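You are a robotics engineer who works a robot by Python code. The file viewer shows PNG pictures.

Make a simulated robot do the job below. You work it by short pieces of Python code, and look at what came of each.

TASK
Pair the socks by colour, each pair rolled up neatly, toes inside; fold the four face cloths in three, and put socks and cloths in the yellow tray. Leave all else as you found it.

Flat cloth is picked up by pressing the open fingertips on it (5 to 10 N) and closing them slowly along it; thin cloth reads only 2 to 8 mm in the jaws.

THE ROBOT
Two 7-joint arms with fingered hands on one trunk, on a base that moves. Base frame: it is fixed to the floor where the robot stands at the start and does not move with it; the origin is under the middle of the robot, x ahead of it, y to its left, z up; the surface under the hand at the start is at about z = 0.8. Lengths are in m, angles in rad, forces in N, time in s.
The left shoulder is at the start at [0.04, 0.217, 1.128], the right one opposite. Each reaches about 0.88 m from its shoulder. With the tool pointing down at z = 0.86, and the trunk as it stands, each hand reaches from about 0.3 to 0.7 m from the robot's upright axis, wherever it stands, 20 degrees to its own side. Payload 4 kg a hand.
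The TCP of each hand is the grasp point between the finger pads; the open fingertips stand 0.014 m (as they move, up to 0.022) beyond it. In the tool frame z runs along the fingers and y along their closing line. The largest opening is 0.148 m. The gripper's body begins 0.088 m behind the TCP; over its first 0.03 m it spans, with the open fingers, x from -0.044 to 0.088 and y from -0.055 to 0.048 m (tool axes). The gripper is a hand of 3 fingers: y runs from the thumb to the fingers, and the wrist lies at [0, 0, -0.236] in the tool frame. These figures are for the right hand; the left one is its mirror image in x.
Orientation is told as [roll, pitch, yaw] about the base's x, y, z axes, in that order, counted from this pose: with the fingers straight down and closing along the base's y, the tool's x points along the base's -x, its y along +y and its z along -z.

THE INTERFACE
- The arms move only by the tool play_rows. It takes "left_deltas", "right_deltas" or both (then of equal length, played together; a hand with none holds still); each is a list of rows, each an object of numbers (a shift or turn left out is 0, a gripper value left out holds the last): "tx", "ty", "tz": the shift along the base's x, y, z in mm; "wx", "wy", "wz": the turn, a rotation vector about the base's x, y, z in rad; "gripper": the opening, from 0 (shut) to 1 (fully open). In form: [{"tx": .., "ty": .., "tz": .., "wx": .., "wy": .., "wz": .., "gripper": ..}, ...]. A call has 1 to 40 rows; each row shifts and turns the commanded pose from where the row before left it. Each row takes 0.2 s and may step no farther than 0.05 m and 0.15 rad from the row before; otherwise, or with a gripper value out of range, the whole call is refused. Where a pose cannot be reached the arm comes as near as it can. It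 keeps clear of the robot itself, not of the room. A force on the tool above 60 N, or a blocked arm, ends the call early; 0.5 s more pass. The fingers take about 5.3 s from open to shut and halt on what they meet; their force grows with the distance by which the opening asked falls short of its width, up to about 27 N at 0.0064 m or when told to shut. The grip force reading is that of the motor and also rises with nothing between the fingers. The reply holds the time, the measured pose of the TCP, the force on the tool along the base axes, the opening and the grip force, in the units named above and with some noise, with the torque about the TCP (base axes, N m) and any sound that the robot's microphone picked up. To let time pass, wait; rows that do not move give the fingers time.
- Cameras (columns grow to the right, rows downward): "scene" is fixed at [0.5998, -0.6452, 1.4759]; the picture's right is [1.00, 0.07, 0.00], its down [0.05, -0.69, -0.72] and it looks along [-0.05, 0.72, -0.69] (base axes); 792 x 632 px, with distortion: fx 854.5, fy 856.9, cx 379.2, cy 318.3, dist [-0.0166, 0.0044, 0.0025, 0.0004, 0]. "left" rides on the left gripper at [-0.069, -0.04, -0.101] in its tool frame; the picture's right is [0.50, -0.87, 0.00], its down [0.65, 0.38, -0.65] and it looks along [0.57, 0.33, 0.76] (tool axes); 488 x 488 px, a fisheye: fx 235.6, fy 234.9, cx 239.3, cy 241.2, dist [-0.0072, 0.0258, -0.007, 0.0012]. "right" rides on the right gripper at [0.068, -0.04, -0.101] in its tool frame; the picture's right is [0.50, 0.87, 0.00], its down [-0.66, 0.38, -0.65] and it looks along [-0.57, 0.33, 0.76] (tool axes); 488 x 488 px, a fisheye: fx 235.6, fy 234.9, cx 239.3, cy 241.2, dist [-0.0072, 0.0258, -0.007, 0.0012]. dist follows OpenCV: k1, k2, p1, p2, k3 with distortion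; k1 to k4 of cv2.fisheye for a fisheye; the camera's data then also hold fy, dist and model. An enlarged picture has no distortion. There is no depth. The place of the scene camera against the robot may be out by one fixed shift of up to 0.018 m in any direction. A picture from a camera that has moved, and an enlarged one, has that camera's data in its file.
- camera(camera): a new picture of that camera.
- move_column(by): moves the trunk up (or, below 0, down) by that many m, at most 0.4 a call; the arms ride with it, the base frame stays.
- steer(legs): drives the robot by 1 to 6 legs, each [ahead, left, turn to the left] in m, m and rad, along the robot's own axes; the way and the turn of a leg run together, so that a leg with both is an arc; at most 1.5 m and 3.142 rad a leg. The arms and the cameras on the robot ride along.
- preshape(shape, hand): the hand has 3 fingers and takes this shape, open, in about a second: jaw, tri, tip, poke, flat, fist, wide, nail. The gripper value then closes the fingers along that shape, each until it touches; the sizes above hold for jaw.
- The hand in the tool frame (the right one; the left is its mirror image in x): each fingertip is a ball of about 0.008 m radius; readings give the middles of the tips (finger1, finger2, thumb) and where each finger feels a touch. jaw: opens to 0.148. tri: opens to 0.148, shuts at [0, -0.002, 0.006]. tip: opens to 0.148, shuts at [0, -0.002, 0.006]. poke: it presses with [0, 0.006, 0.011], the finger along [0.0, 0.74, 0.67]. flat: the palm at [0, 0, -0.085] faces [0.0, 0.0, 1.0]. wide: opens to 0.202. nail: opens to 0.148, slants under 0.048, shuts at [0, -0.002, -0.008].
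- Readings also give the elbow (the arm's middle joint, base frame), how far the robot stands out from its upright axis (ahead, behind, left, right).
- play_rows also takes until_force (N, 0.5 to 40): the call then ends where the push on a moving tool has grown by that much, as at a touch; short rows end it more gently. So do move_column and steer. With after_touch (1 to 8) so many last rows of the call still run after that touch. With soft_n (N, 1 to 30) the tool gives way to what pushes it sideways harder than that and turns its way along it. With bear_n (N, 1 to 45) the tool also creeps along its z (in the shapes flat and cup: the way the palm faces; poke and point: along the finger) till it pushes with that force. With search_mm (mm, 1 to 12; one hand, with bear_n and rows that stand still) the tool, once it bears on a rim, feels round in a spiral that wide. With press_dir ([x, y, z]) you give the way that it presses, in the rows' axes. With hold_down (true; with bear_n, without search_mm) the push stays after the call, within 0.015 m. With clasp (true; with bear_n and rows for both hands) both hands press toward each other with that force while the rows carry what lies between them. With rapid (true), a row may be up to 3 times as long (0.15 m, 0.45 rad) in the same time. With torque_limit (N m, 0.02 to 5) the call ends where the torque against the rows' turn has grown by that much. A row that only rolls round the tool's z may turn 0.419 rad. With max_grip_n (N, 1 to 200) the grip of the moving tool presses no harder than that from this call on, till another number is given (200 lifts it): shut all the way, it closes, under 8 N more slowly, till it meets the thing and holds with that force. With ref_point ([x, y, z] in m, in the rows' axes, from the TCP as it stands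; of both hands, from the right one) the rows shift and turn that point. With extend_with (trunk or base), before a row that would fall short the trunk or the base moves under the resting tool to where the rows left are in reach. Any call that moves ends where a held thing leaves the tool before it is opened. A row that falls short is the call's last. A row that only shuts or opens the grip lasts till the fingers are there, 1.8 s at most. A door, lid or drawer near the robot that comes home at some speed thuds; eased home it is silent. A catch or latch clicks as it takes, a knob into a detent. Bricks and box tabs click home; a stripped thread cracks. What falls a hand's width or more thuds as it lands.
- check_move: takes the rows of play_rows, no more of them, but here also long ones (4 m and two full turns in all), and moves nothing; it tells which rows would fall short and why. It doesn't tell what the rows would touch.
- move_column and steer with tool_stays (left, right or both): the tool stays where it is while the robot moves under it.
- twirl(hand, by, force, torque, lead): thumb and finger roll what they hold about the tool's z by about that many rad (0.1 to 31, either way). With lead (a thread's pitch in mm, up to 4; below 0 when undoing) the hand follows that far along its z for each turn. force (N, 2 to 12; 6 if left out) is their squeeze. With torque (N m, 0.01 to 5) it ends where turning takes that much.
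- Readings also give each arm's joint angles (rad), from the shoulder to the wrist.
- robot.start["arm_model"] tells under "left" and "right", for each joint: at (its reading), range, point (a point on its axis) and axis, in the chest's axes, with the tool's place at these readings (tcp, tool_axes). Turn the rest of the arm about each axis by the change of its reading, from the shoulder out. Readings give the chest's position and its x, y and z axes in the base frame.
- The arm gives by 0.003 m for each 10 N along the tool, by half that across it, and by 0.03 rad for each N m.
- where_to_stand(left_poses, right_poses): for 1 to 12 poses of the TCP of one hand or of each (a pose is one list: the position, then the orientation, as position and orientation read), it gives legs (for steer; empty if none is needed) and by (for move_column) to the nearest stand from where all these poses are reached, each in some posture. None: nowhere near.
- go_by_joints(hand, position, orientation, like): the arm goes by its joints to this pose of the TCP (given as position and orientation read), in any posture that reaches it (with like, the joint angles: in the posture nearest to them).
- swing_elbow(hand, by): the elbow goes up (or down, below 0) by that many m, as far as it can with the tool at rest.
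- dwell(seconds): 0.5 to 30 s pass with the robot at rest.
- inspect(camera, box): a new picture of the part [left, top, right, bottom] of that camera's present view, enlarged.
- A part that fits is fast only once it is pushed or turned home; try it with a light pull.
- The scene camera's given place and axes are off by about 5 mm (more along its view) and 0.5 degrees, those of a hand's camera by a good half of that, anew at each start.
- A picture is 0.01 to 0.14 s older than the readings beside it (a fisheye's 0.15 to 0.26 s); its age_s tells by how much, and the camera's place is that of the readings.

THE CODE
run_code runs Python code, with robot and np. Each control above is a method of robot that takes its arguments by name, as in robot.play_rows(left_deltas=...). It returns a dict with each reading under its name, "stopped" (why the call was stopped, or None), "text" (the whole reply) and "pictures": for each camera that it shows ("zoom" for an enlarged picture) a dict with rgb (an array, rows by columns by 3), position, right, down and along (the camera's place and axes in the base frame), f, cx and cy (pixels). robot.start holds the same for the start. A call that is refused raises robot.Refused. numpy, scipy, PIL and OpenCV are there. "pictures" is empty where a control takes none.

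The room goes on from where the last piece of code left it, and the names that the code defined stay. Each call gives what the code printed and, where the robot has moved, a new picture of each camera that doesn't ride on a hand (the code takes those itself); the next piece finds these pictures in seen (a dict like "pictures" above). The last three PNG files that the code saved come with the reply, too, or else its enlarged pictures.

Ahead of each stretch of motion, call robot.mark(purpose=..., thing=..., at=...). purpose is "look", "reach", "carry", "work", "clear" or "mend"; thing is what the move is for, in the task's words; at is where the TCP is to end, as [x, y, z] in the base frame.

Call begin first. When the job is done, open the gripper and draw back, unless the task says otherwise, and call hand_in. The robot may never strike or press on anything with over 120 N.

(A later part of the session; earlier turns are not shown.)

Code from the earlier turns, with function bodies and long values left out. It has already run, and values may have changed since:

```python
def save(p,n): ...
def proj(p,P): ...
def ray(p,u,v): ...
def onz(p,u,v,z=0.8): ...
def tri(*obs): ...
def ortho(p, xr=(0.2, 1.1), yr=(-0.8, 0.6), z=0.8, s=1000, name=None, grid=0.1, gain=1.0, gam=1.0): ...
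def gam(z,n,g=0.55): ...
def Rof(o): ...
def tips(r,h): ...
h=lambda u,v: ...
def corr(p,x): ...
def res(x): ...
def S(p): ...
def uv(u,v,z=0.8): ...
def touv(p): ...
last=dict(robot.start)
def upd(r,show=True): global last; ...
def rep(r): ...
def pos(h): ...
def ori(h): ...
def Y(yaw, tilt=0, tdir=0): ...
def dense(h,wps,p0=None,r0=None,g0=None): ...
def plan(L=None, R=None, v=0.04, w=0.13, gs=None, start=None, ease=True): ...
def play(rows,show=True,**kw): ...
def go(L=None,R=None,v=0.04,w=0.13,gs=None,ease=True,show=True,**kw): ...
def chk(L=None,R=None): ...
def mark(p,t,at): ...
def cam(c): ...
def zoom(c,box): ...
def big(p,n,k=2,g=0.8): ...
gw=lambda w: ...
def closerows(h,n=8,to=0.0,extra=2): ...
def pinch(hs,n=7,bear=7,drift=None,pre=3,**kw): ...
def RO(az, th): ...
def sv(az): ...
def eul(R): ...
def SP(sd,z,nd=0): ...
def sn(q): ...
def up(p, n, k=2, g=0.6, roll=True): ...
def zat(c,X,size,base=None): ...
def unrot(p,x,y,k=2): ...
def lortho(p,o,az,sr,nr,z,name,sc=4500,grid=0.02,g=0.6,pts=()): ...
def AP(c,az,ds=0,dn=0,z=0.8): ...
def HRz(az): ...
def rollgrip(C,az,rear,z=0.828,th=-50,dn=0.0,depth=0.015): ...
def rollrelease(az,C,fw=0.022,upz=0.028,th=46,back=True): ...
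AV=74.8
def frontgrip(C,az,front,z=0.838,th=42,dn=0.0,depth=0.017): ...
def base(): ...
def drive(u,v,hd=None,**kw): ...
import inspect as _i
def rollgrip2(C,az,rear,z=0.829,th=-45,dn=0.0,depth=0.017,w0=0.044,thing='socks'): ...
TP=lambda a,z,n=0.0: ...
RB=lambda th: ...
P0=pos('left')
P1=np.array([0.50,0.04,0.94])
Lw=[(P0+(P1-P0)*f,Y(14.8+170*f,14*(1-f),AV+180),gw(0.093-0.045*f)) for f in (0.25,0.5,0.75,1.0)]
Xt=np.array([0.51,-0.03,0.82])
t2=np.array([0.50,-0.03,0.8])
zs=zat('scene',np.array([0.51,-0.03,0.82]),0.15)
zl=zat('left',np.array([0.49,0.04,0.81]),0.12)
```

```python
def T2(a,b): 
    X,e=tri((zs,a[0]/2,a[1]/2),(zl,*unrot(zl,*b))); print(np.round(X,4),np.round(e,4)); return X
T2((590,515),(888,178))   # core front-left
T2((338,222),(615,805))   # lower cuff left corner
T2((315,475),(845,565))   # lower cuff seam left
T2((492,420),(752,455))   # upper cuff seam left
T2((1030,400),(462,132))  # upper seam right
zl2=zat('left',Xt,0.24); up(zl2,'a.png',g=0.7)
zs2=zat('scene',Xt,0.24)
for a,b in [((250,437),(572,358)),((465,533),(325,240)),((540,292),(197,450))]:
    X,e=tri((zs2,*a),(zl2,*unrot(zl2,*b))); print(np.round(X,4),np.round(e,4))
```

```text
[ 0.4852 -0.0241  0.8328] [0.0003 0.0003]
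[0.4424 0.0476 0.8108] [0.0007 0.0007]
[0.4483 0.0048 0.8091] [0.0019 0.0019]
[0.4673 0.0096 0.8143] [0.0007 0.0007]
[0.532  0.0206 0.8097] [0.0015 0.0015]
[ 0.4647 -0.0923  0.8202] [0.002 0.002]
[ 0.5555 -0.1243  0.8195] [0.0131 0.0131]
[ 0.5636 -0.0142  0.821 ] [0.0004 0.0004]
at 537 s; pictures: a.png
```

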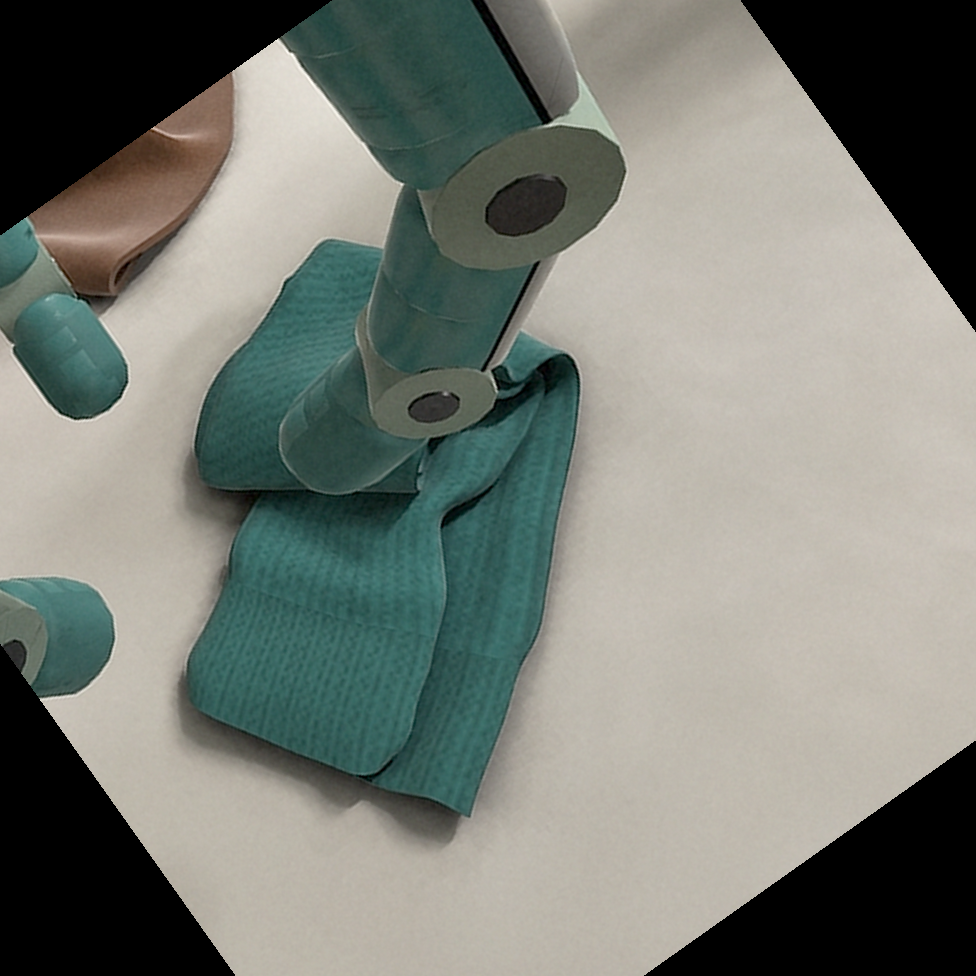

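```python
Cf=np.array([0.524,-0.019,0.8])
mark('mend','teal socks',AP(Cf,97,-0.017,0,0.832))
go(L=[(AP(Cf,97,0.012,0,0.872),RO(97,32),gw(0.044)),(AP(Cf,97,-0.002,0,0.842),RO(97,40))],v=0.016,show=False)
r=go(L=[(AP(Cf,97,-0.019,0,0.831),None,0.0)],v=0.003,gs=0.045,ease=False)
print(last['left_fingertips'])
up(zat('left',AP(Cf,97,-0.02,0,0.825),0.15),'a.png',g=0.6)
big(zat('scene',np.array([0.51,-0.04,0.82]),0.22),'c.png',k=1,g=0.6)
```

```text
t=540.9 stop=None
 l p=[0.5261, -0.0378, 0.8313] o=[0.69, -0.0, -3.02] F=[0.3, 2.5, 2.5] w=0.0000 gf=17.0
 r p=[0.4159, -0.4438, 0.9606] o=[0.08, 0.02, 0.34] F=[-0.5, -0.7, -0.6] w=0.0000 gf=2.6 | left joints allow a turn about the tool's z of: [4.887, -1.047]
[[-0.0105, 0.0066, 0.008], [0.0114, 0.0064, 0.0071], [-0.0009, -0.011, 0.0082]]
at 541 s; pictures: scene, a.png, c.png
```

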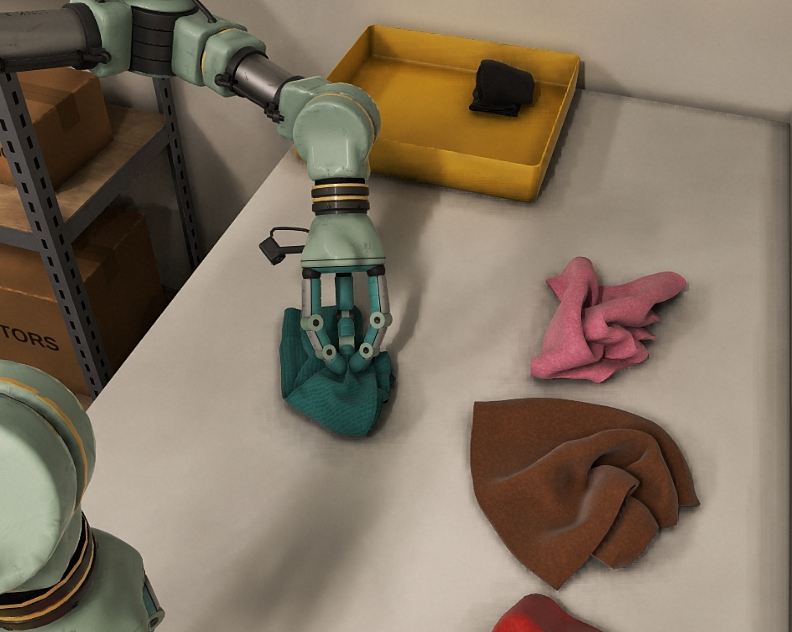

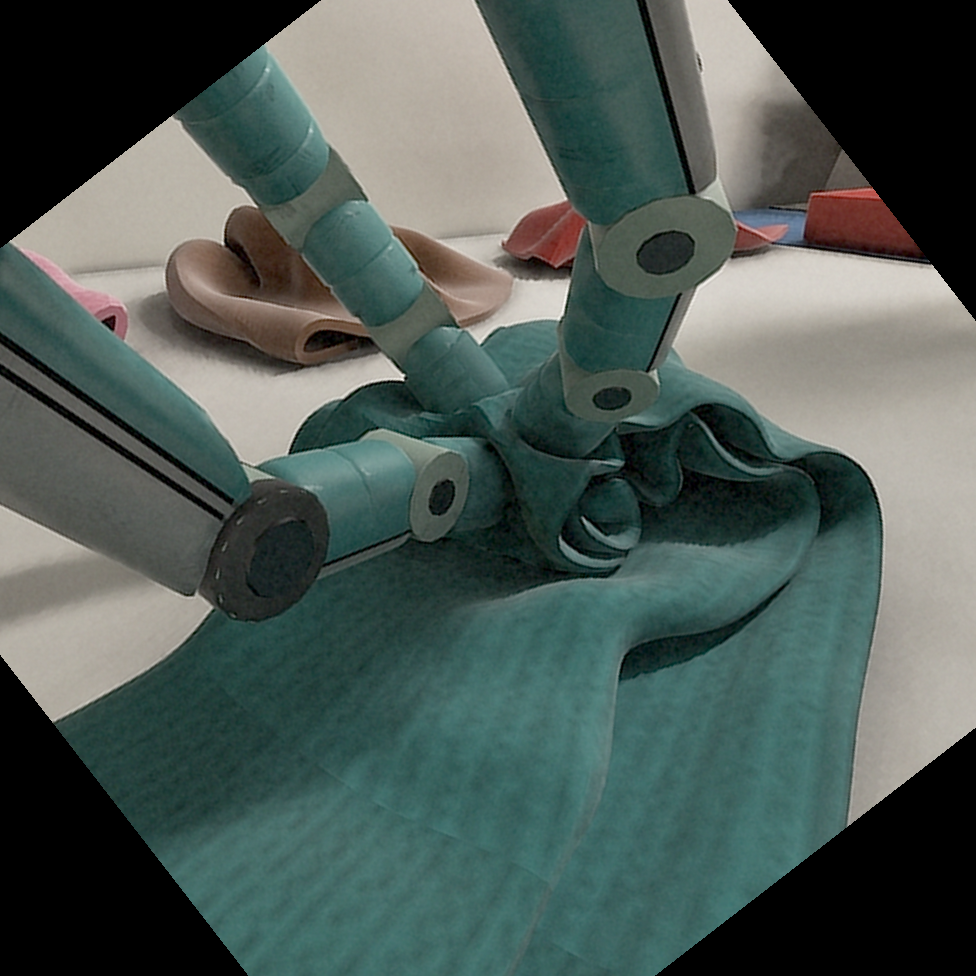

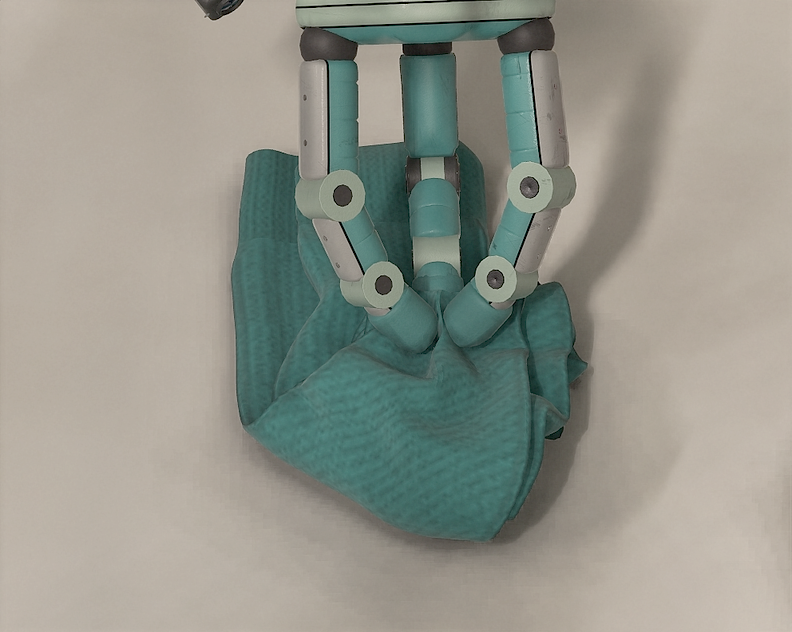

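```python
mark('mend','teal socks',AP(Cf,97,-0.015,0.036,0.836))
r=go(L=[(AP(Cf,97,-0.019,0.0,0.834),None),(AP(Cf,97,-0.022,0.008,0.852),RO(99,36)),(AP(Cf,97,-0.020,0.038,0.853),RO(104,36))],v=0.008)
print(last['left_fingertips'])
up(zat('left',AP(Cf,97,-0.02,0.03,0.825),0.15),'a.png',g=0.6)
big(zat('scene',np.array([0.51,-0.04,0.82]),0.22),'c.png',k=1,g=0.6)
```

```text
t=543.5 stop=None
 l p=[0.4885, -0.0436, 0.8528] o=[0.63, 0.0, -2.9] F=[0.2, 0.9, 0.9] w=0.0000 gf=26.6
 r p=[0.416, -0.444, 0.9605] o=[0.08, 0.02, 0.34] F=[-0.4, -0.4, -0.4] w=0.0000 gf=3.1 | left joints allow a turn about the tool's z of: [5.236, -0.698]
[[-0.0079, 0.008, 0.0067], [0.0095, 0.008, 0.0059], [0.0, -0.0075, 0.0074]]
at 544 s; pictures: scene, a.png, c.png
```

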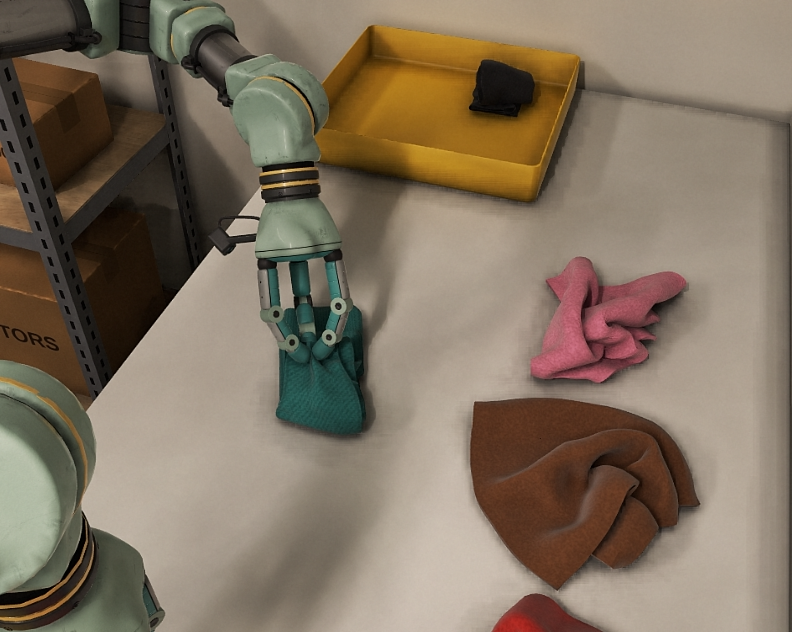

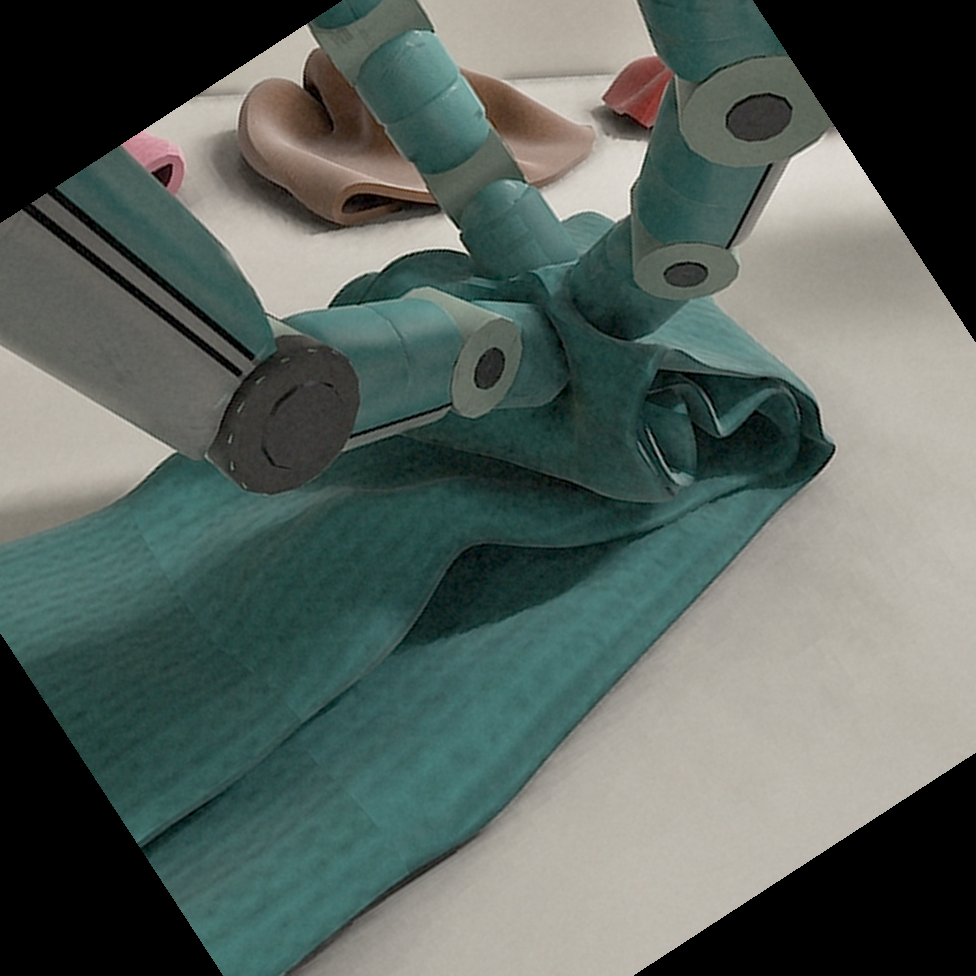

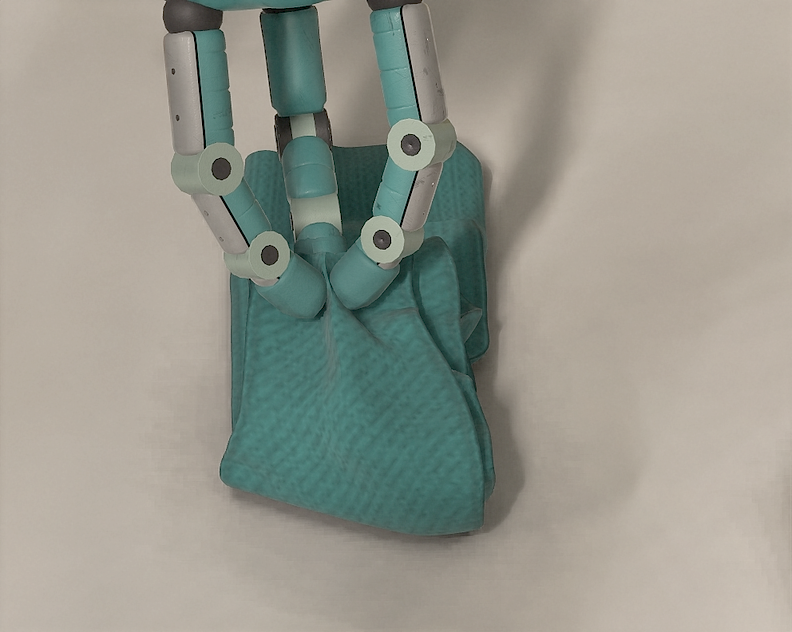

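```python
r=go(L=[(AP(Cf,97,-0.026,0.038,0.833),RO(102,46))],v=0.006,show=False)
P0=pos('left')
mark('reach','teal socks',[0.50,-0.125,0.9])
go(L=[(P0+0.003*sv(100)+[0,0,0.006],None,gw(0.026))],v=0.004,gs=0.05,ease=False,show=False)
C=np.array([0.498,-0.08,0.8])
Lw=[(P0+0.02*sv(100)+[0,0,0.032],RO(99,40)),(AP(C,95,0.012,0,0.915),RO(95,5),gw(0.044)),(AP(C,95,-0.045,0,0.90),RO(90,-22))]
r=go(L=Lw,v=0.022)
Xt=np.array([0.50,-0.05,0.82])
zs=zat('scene',Xt,0.24);zl=zat('left',Xt,0.2)
big(zs,'c.png',k=1,g=0.6);up(zl,'a.png',g=0.7)
t2=np.array([0.495,-0.03,0.8])
lortho(zl,t2,97,(-0.13,0.11),(-0.08,0.08),0.82,'b.png',sc=4000,g=0.7)
```

```text
t=550.1 stop=None
 l p=[0.5017, -0.1254, 0.9005] o=[-0.39, -0.0, -3.14] F=[0.0, -0.7, -1.5] w=0.0423 gf=0.1
 r p=[0.4157, -0.4447, 0.9606] o=[0.08, 0.02, 0.34] F=[0.9, -1.5, 0.2] w=0.0001 gf=2.8 | left joints allow a turn about the tool's z of: [5.236, -1.222]
at 550 s; pictures: scene, c.png, a.png, b.png
```

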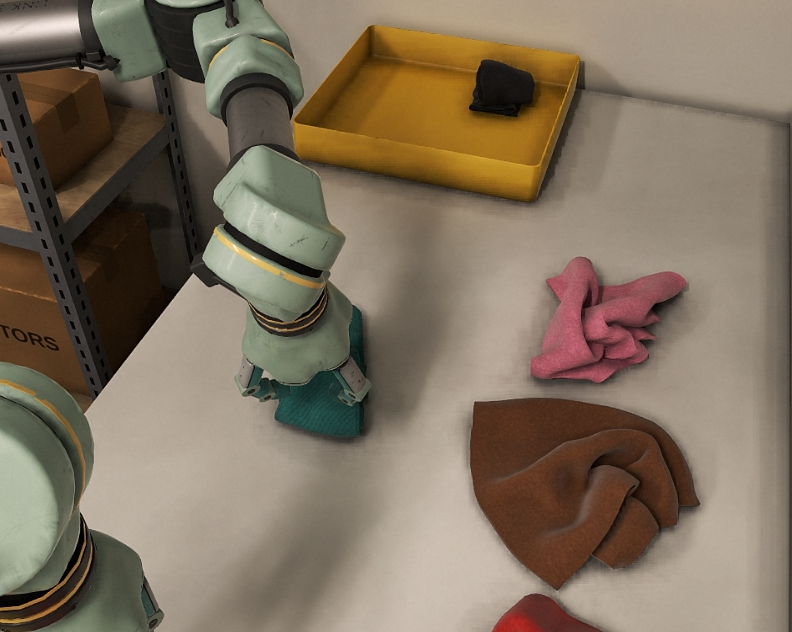

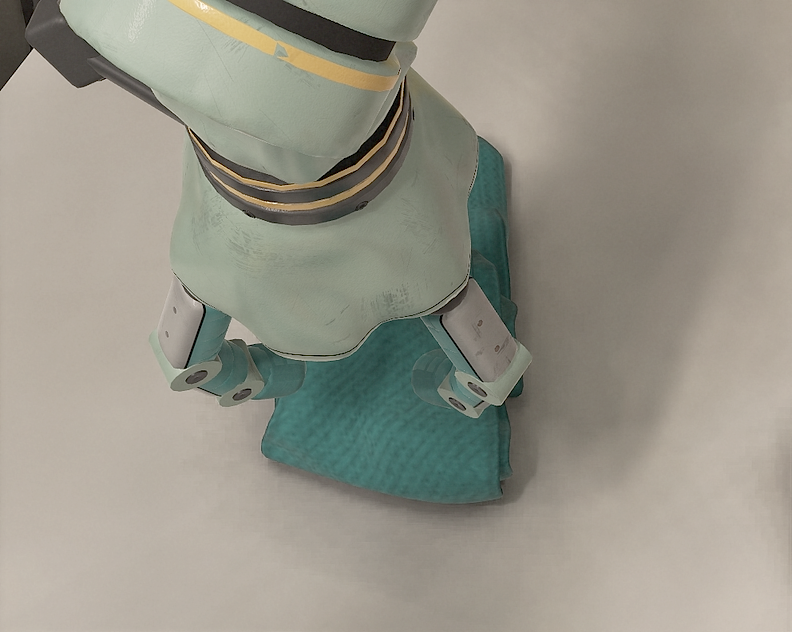

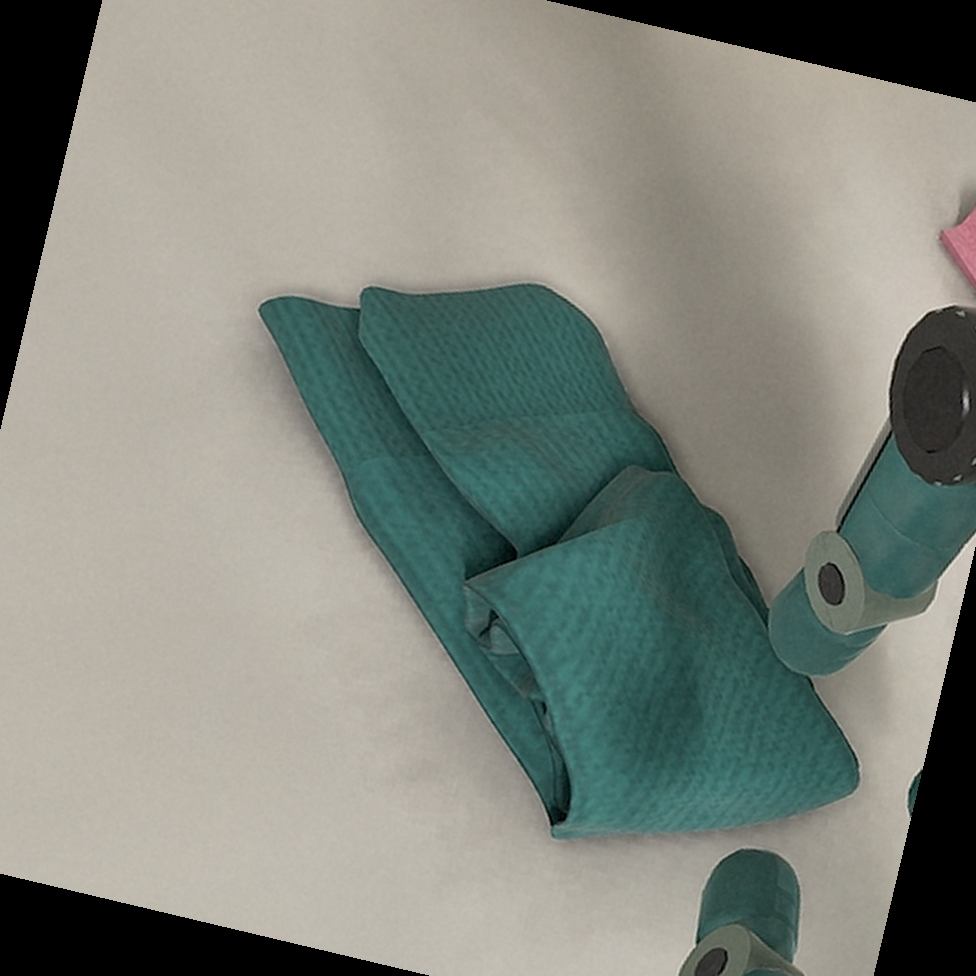

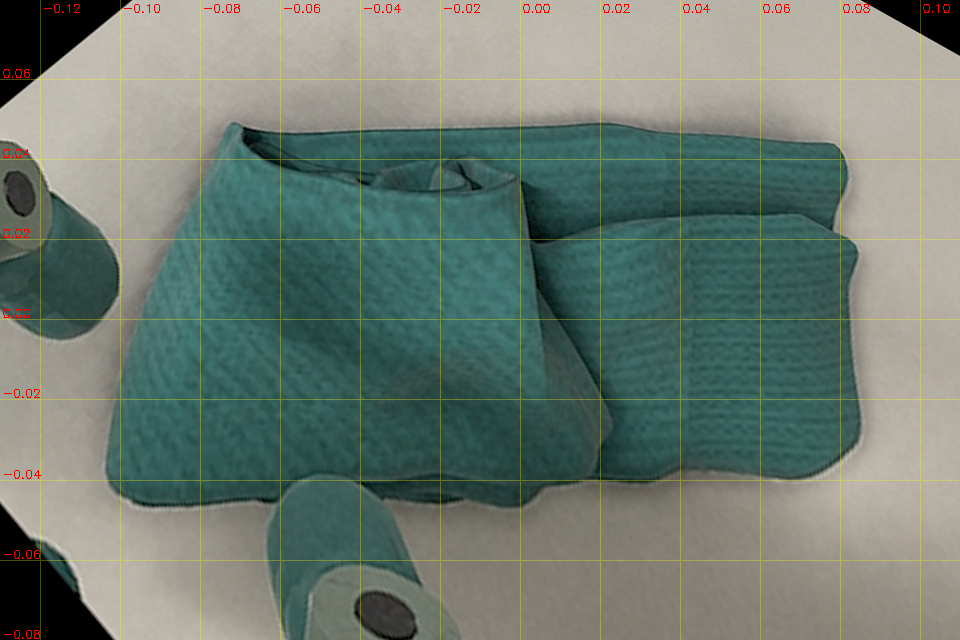

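```python
TP=lambda a,z,n=0.0: AP(t2,97,a,n,z)
C=TP(-0.097,0.8,-0.002)
rollgrip2(C,82,0.0,z=0.829,depth=0.028,w0=0.046,thing='teal socks')
print(pos('left'),last['left_fingertips'])
up(zat('left',TP(-0.05,0.82),0.16),'b.png',g=0.6)
```

```text
t=555.3 stop=None
 l p=[0.5133, -0.0978, 0.8217] o=[-0.78, 0.0, 3.0] F=[-0.1, -2.3, -2.2] w=0.0217 gf=26.9
 r p=[0.4157, -0.4452, 0.9604] o=[0.08, 0.02, 0.34] F=[1.0, -1.2, 0.0] w=0.0000 gf=2.7 | left joints allow a turn about the tool's z of: [5.236, -1.222]
[ 0.5133 -0.0978  0.8217] [[-0.008, 0.0041, 0.0017], [0.0091, 0.0039, 0.0015], [0.0001, -0.0131, 0.0036]]
at 557 s; pictures: scene, b.png
```

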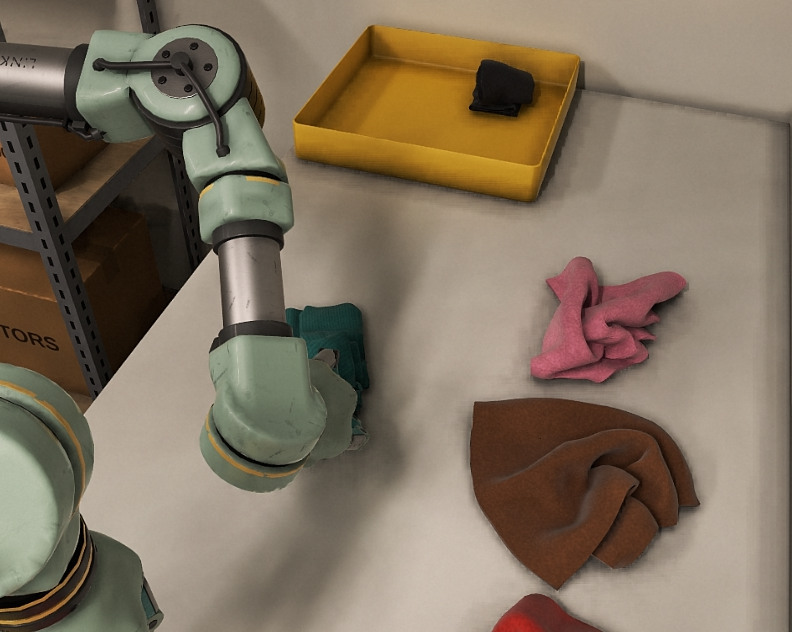

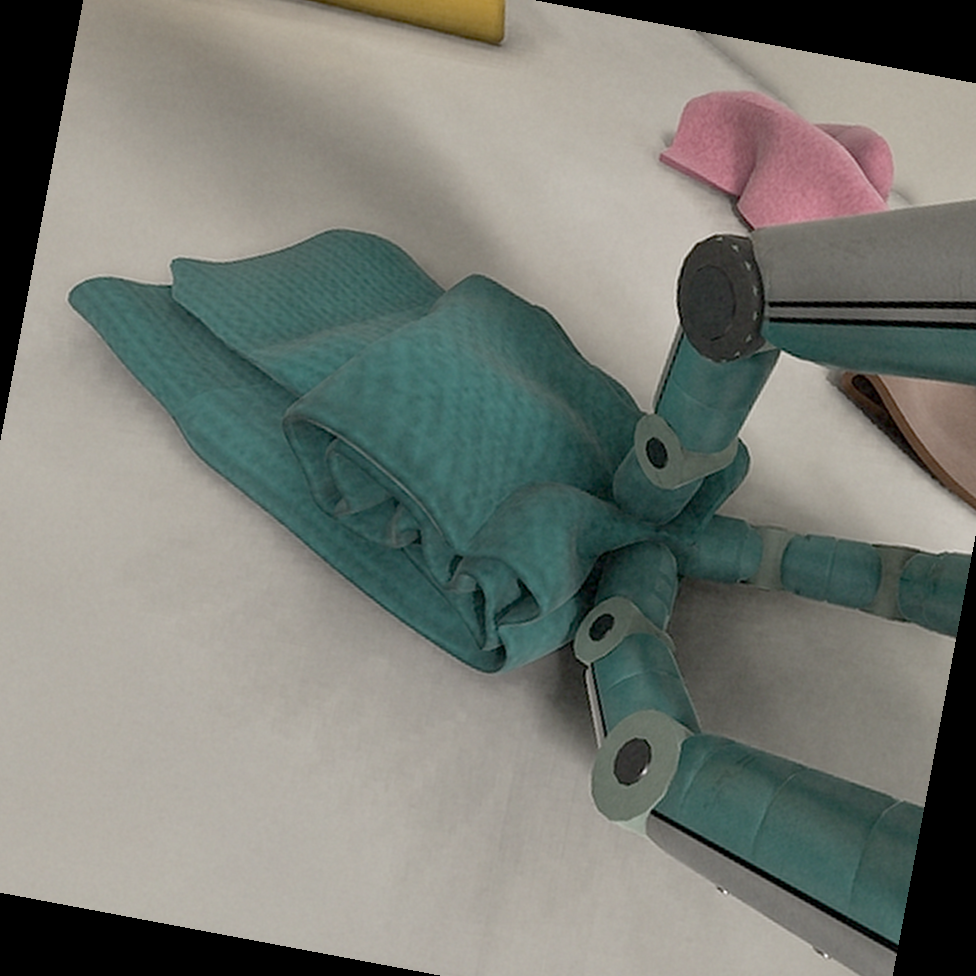

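```python
mark('work','teal socks',TP(0.075,0.839,-0.006))
Lw=[(TP(-0.068,0.828,-0.009),RO(83,-43)),(TP(-0.057,0.856,-0.008),RO(87,-20)),(TP(-0.024,0.880,-0.007),RO(94,8)),(TP(0.024,0.878,-0.006),RO(100,34)),(TP(0.062,0.856,-0.006),RO(103,52)),(TP(0.074,0.840,-0.006),RO(104,56))]
r=go(L=Lw,v=0.016)
zs=zat('scene',TP(0.035,0.82),0.2)
up(zat('left',TP(0.04,0.82),0.14),'b.png',g=0.6)
big(zs,'a.png',k=1,g=0.6)
lortho(zs,t2,97,(-0.07,0.15),(-0.08,0.08),0.822,'c.png',sc=4200,g=0.6)
```

```text
t=561.7 stop=None
 l p=[0.4911, 0.0434, 0.8397] o=[0.97, -0.0, -2.9] F=[-0.7, 1.7, 0.9] w=0.0186 gf=26.8
 r p=[0.416, -0.4439, 0.9605] o=[0.08, 0.02, 0.34] F=[0.6, -0.8, -0.2] w=0.0000 gf=2.8 | left joints allow a turn about the tool's z of: [4.538, -1.571]
at 562 s; pictures: scene, b.png, a.png, c.png
```

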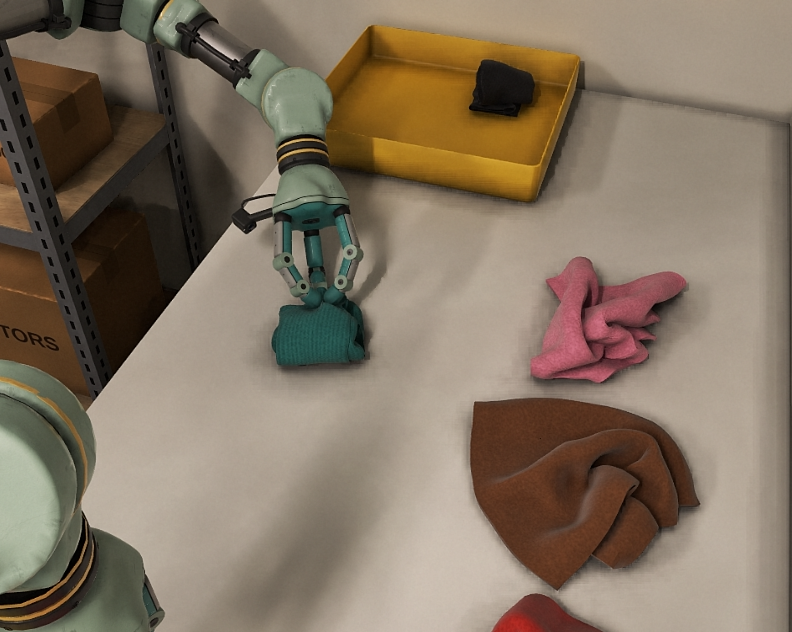

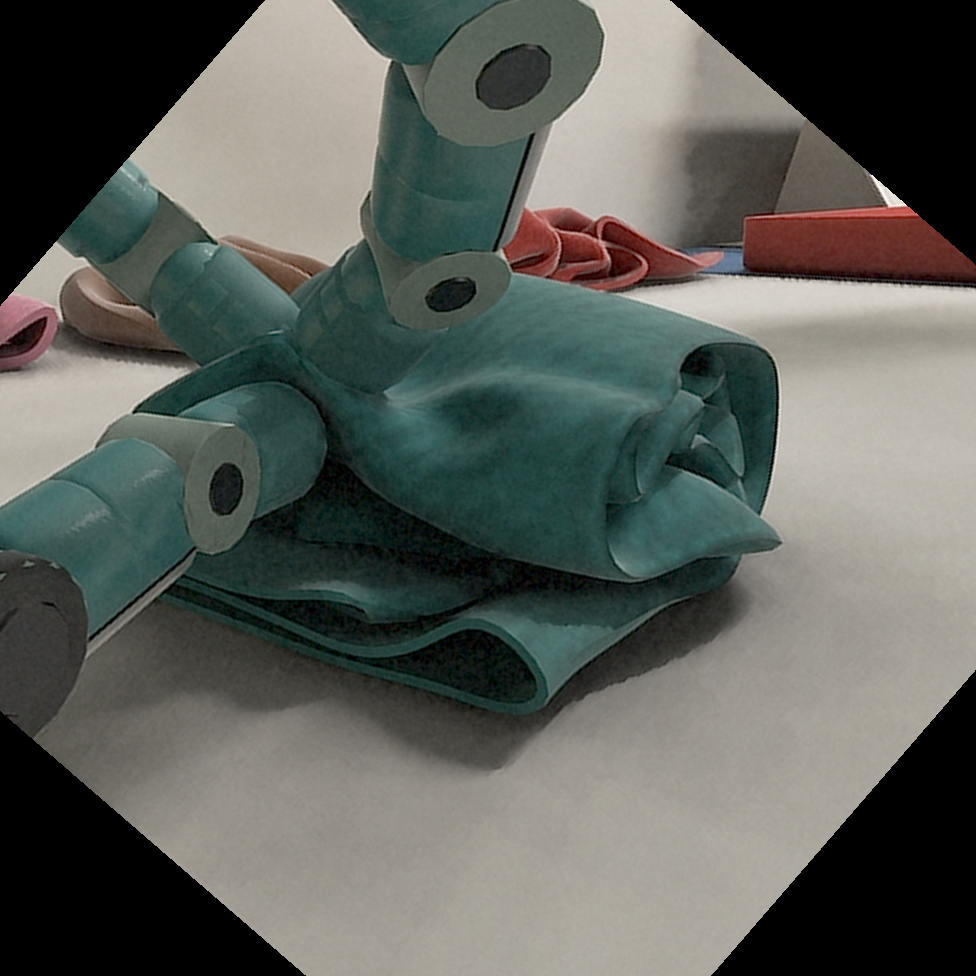

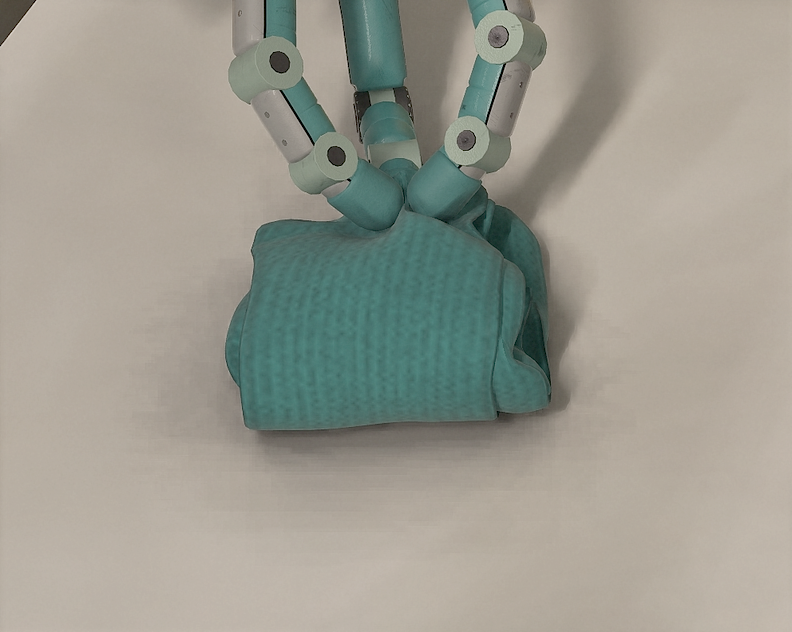

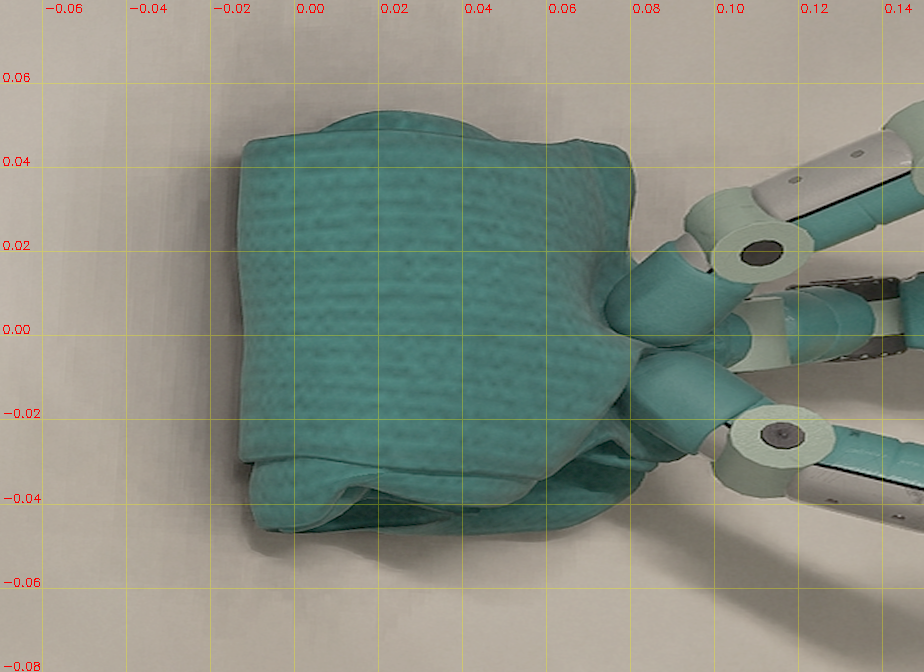

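```python
P0=pos('left')
mark('reach','teal socks',TP(0.03,0.827,-0.017))
go(L=[(P0-0.004*sv(100)+[0,0,-0.004],None)],v=0.004,ease=False,show=False)
P0=pos('left')
go(L=[(P0+0.004*sv(100)+[0,0,0.004],None,gw(0.03))],v=0.004,gs=0.05,ease=False,show=False)
Lw=[(P0+0.026*sv(100)+[0,0,0.024],RO(102,50),gw(0.036)),(TP(0.085,0.905,-0.01),RO(112,25),gw(0.08)),(TP(0.03,0.91,-0.017),Y(217),gw(0.135))]
r=go(L=Lw,v=0.02,gs=0.06)
zs=zat('scene',TP(0.03,0.82),0.2)
zl=zat('left',TP(0.03,0.825),0.17)
up(zl,'a.png',g=0.6)
lortho(zl,t2,97,(-0.07,0.15),(-0.08,0.08),0.825,'b.png',sc=4200,g=0.6)
big(zs,'c.png',k=1,g=0.6)
```

```text
t=567.8 stop=None
 l p=[0.5087, 0.0023, 0.9099] o=[0.0, -0.0, -2.5] F=[0.2, -0.1, 0.2] w=0.1336 gf=0.0
 r p=[0.4159, -0.4439, 0.9607] o=[0.08, 0.02, 0.34] F=[0.6, -1.1, 0.0] w=0.0000 gf=3.2 | left joints allow a turn about the tool's z of: [5.76, -0.873]
at 568 s; pictures: scene, a.png, b.png, c.png
```

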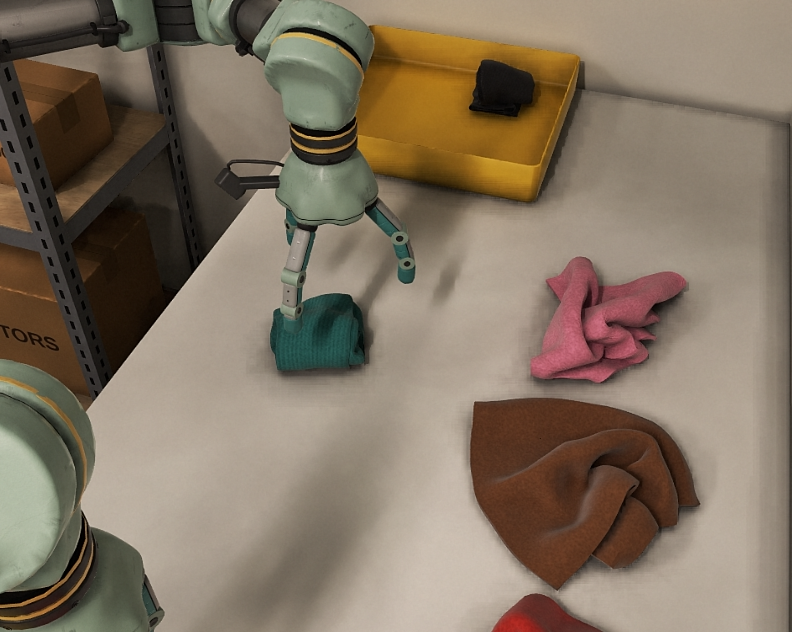

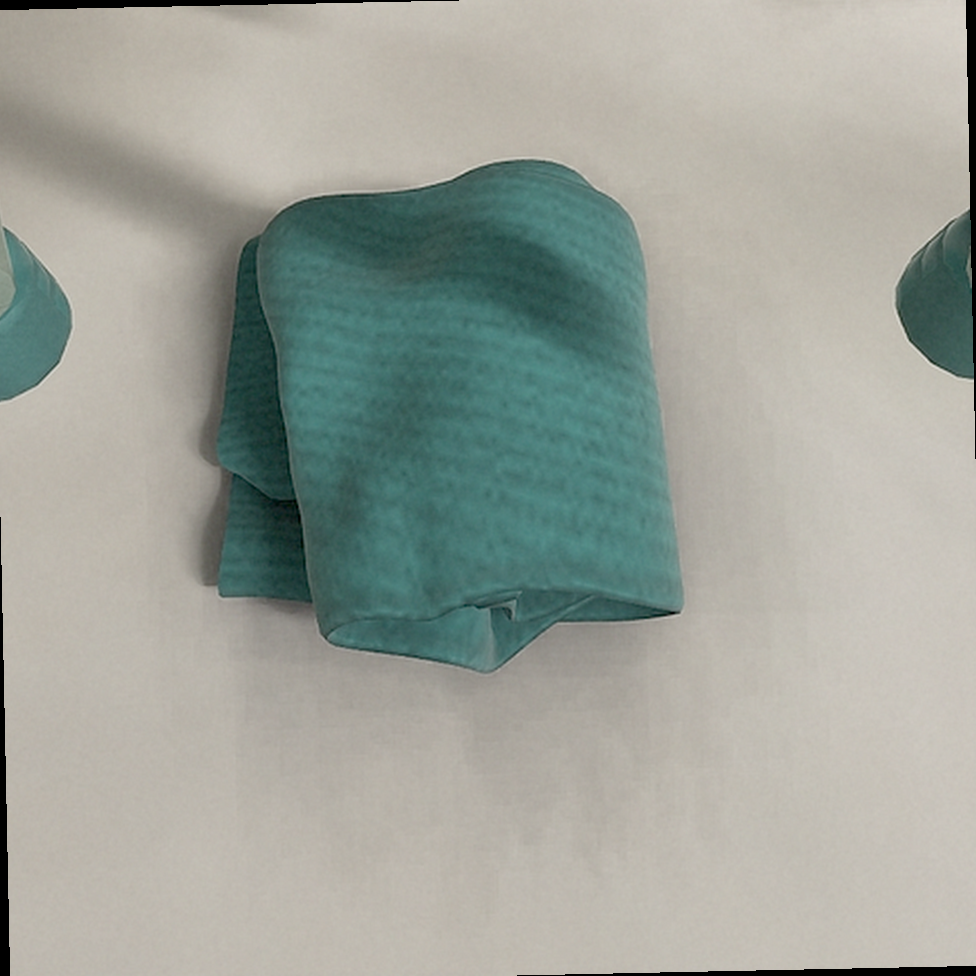

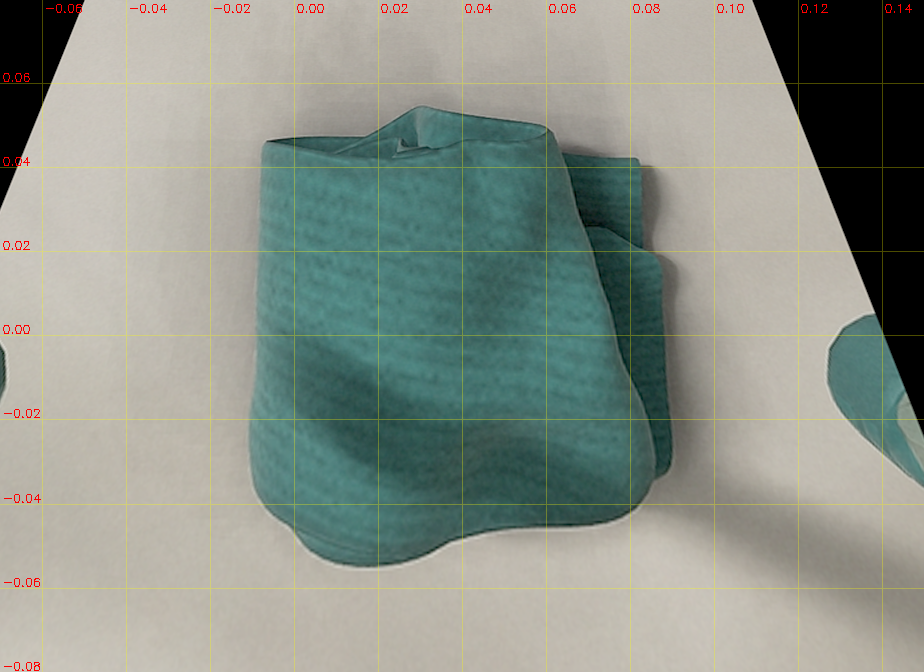

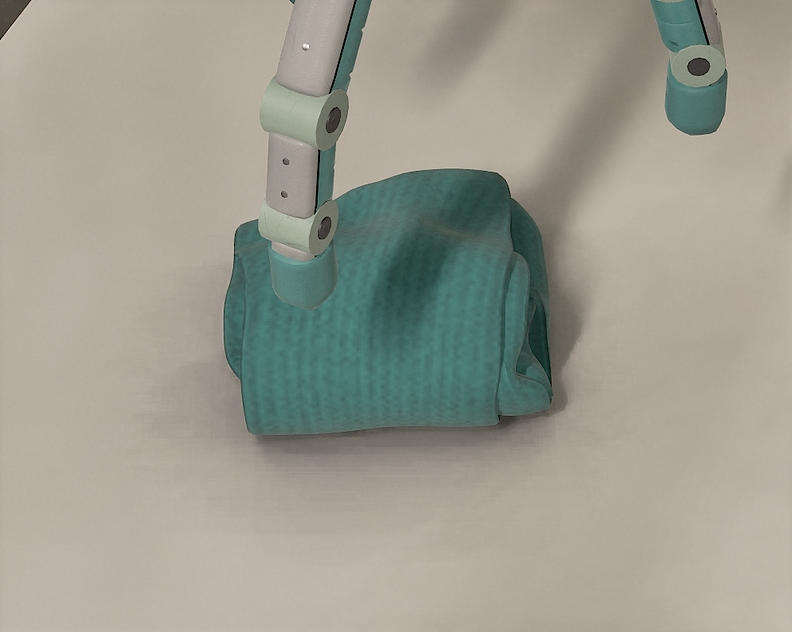

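```python
go(L=[(TP(0.034,0.87,-0.017),Y(217)),(TP(0.036,0.831,-0.017),Y(217))],v=0.02,show=False)
r=go(L=[(TP(0.052,0.830,-0.016),None,gw(0.052))],gs=0.04,ease=False)
r=play({'left_deltas':[{}]*2})
print(last['left_fingertips'])
up(zat('left',TP(0.05,0.83),0.15),'a.png',g=0.6)
big(zat('scene',TP(0.05,0.83),0.2),'c.png',k=1,g=0.6)
```

```text
t=573.4 stop=None
 l p=[0.5041, 0.0246, 0.8297] o=[0.0, -0.0, -2.5] F=[-0.4, -0.4, 0.4] w=0.0456 gf=10.8
 r p=[0.416, -0.4441, 0.9605] o=[0.08, 0.02, 0.34] F=[0.8, -0.9, 0.0] w=0.0000 gf=3.1 | left joints allow a turn about the tool's z of: [5.76, -0.698]
t=574.4 stop=None
 l p=[0.5042, 0.0246, 0.8298] o=[0.0, -0.0, -2.5] F=[-0.1, -0.3, 0.9] w=0.0323 gf=0.7
 r p=[0.416, -0.444, 0.9605] o=[0.08, 0.02, 0.34] F=[0.7, -1.0, 0.1] w=0.0000 gf=2.7 | left joints allow a turn about the tool's z of: [5.76, -0.698]
[[-0.0228, 0.0129, 0.0047], [0.0209, 0.0124, 0.0053], [0.0002, -0.0203, 0.0063]]
at 575 s; pictures: scene, a.png, c.png
```

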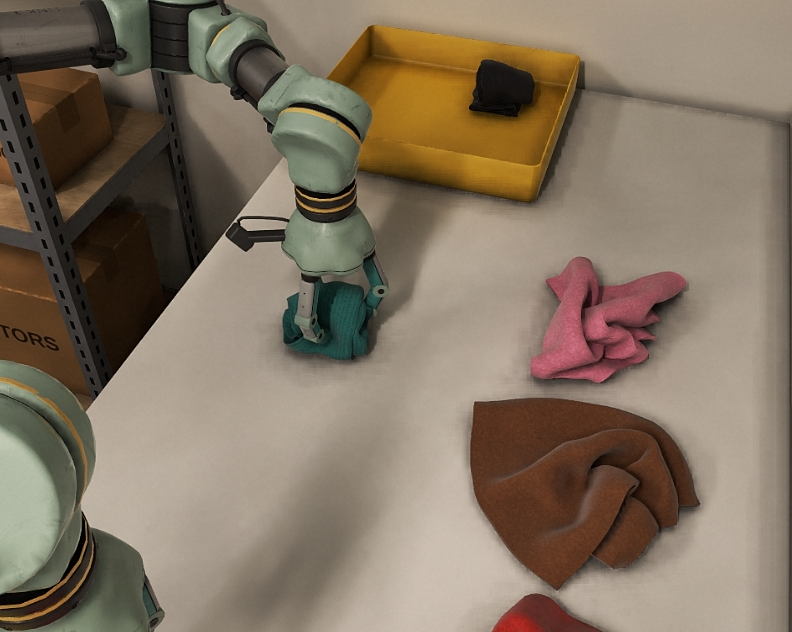

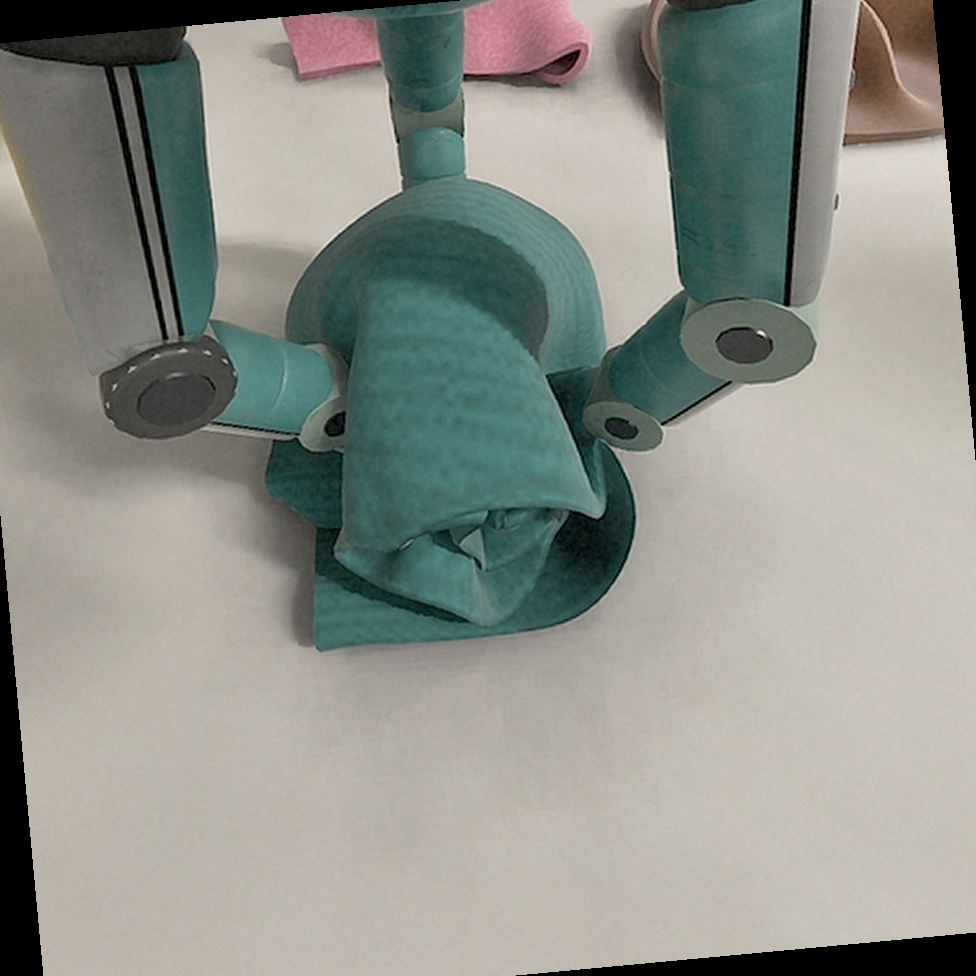

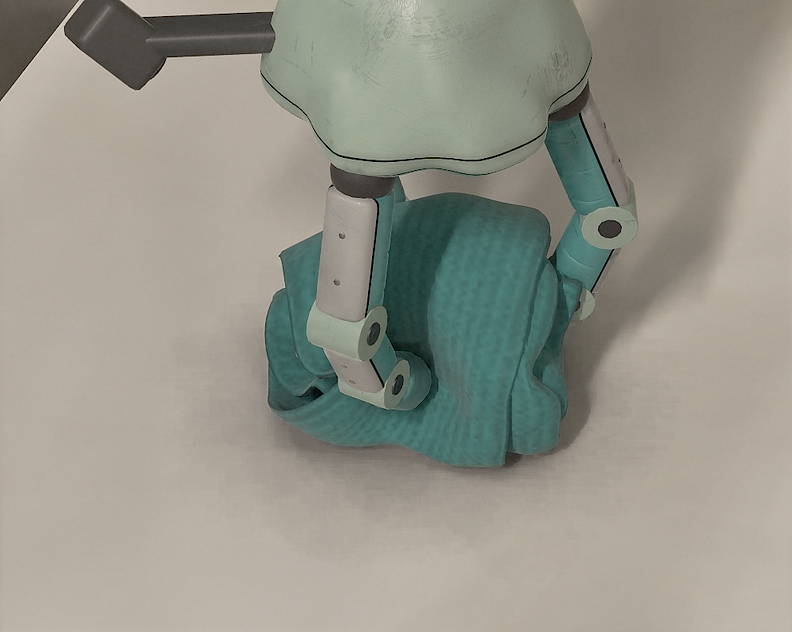

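```python
mark('carry','teal socks',uv(0.39,0.727,0.84))
dv=0.05+0.2024
P0=TP(0.055,0.90,-0.016);P1=uv(0.39,0.53-dv,0.99)
Lw=[(TP(0.052,0.86,-0.016),Y(217)),(TP(0.06,0.94,-0.014),Y(208))]+[(P0+(P1-P0)*f+[0,0,0.07*(1-f)],Y(208-193.2*f,12*f,AV+180)) for f in (0.25,0.5,0.75,1.0)]
r=go(L=Lw,v=0.025,w=0.14)
print(last['stands out'],touv(last['left_elbow']))
X=pos('left')+[0,0,-0.04]
big(zat('scene',X,0.28),'c.png',k=1,g=0.6)
up(zat('left',X,0.2),'a.png',g=0.6)
```

```text
t=581.4 stop=None
 l p=[0.4495, 0.1655, 0.9897] o=[0.18, -0.1, 0.25] F=[0.3, -1.8, -1.0] w=0.0325 gf=0.5
 r p=[0.416, -0.4439, 0.9605] o=[0.08, 0.02, 0.34] F=[0.6, -0.9, -0.5] w=0.0000 gf=3.2 | left joints allow a turn about the tool's z of: [1.745, -4.538]
[0.59, 0.28, 0.64, 0.43] [0.1436 0.3602 1.19  ]
at 583 s; pictures: scene, c.png, a.png
```

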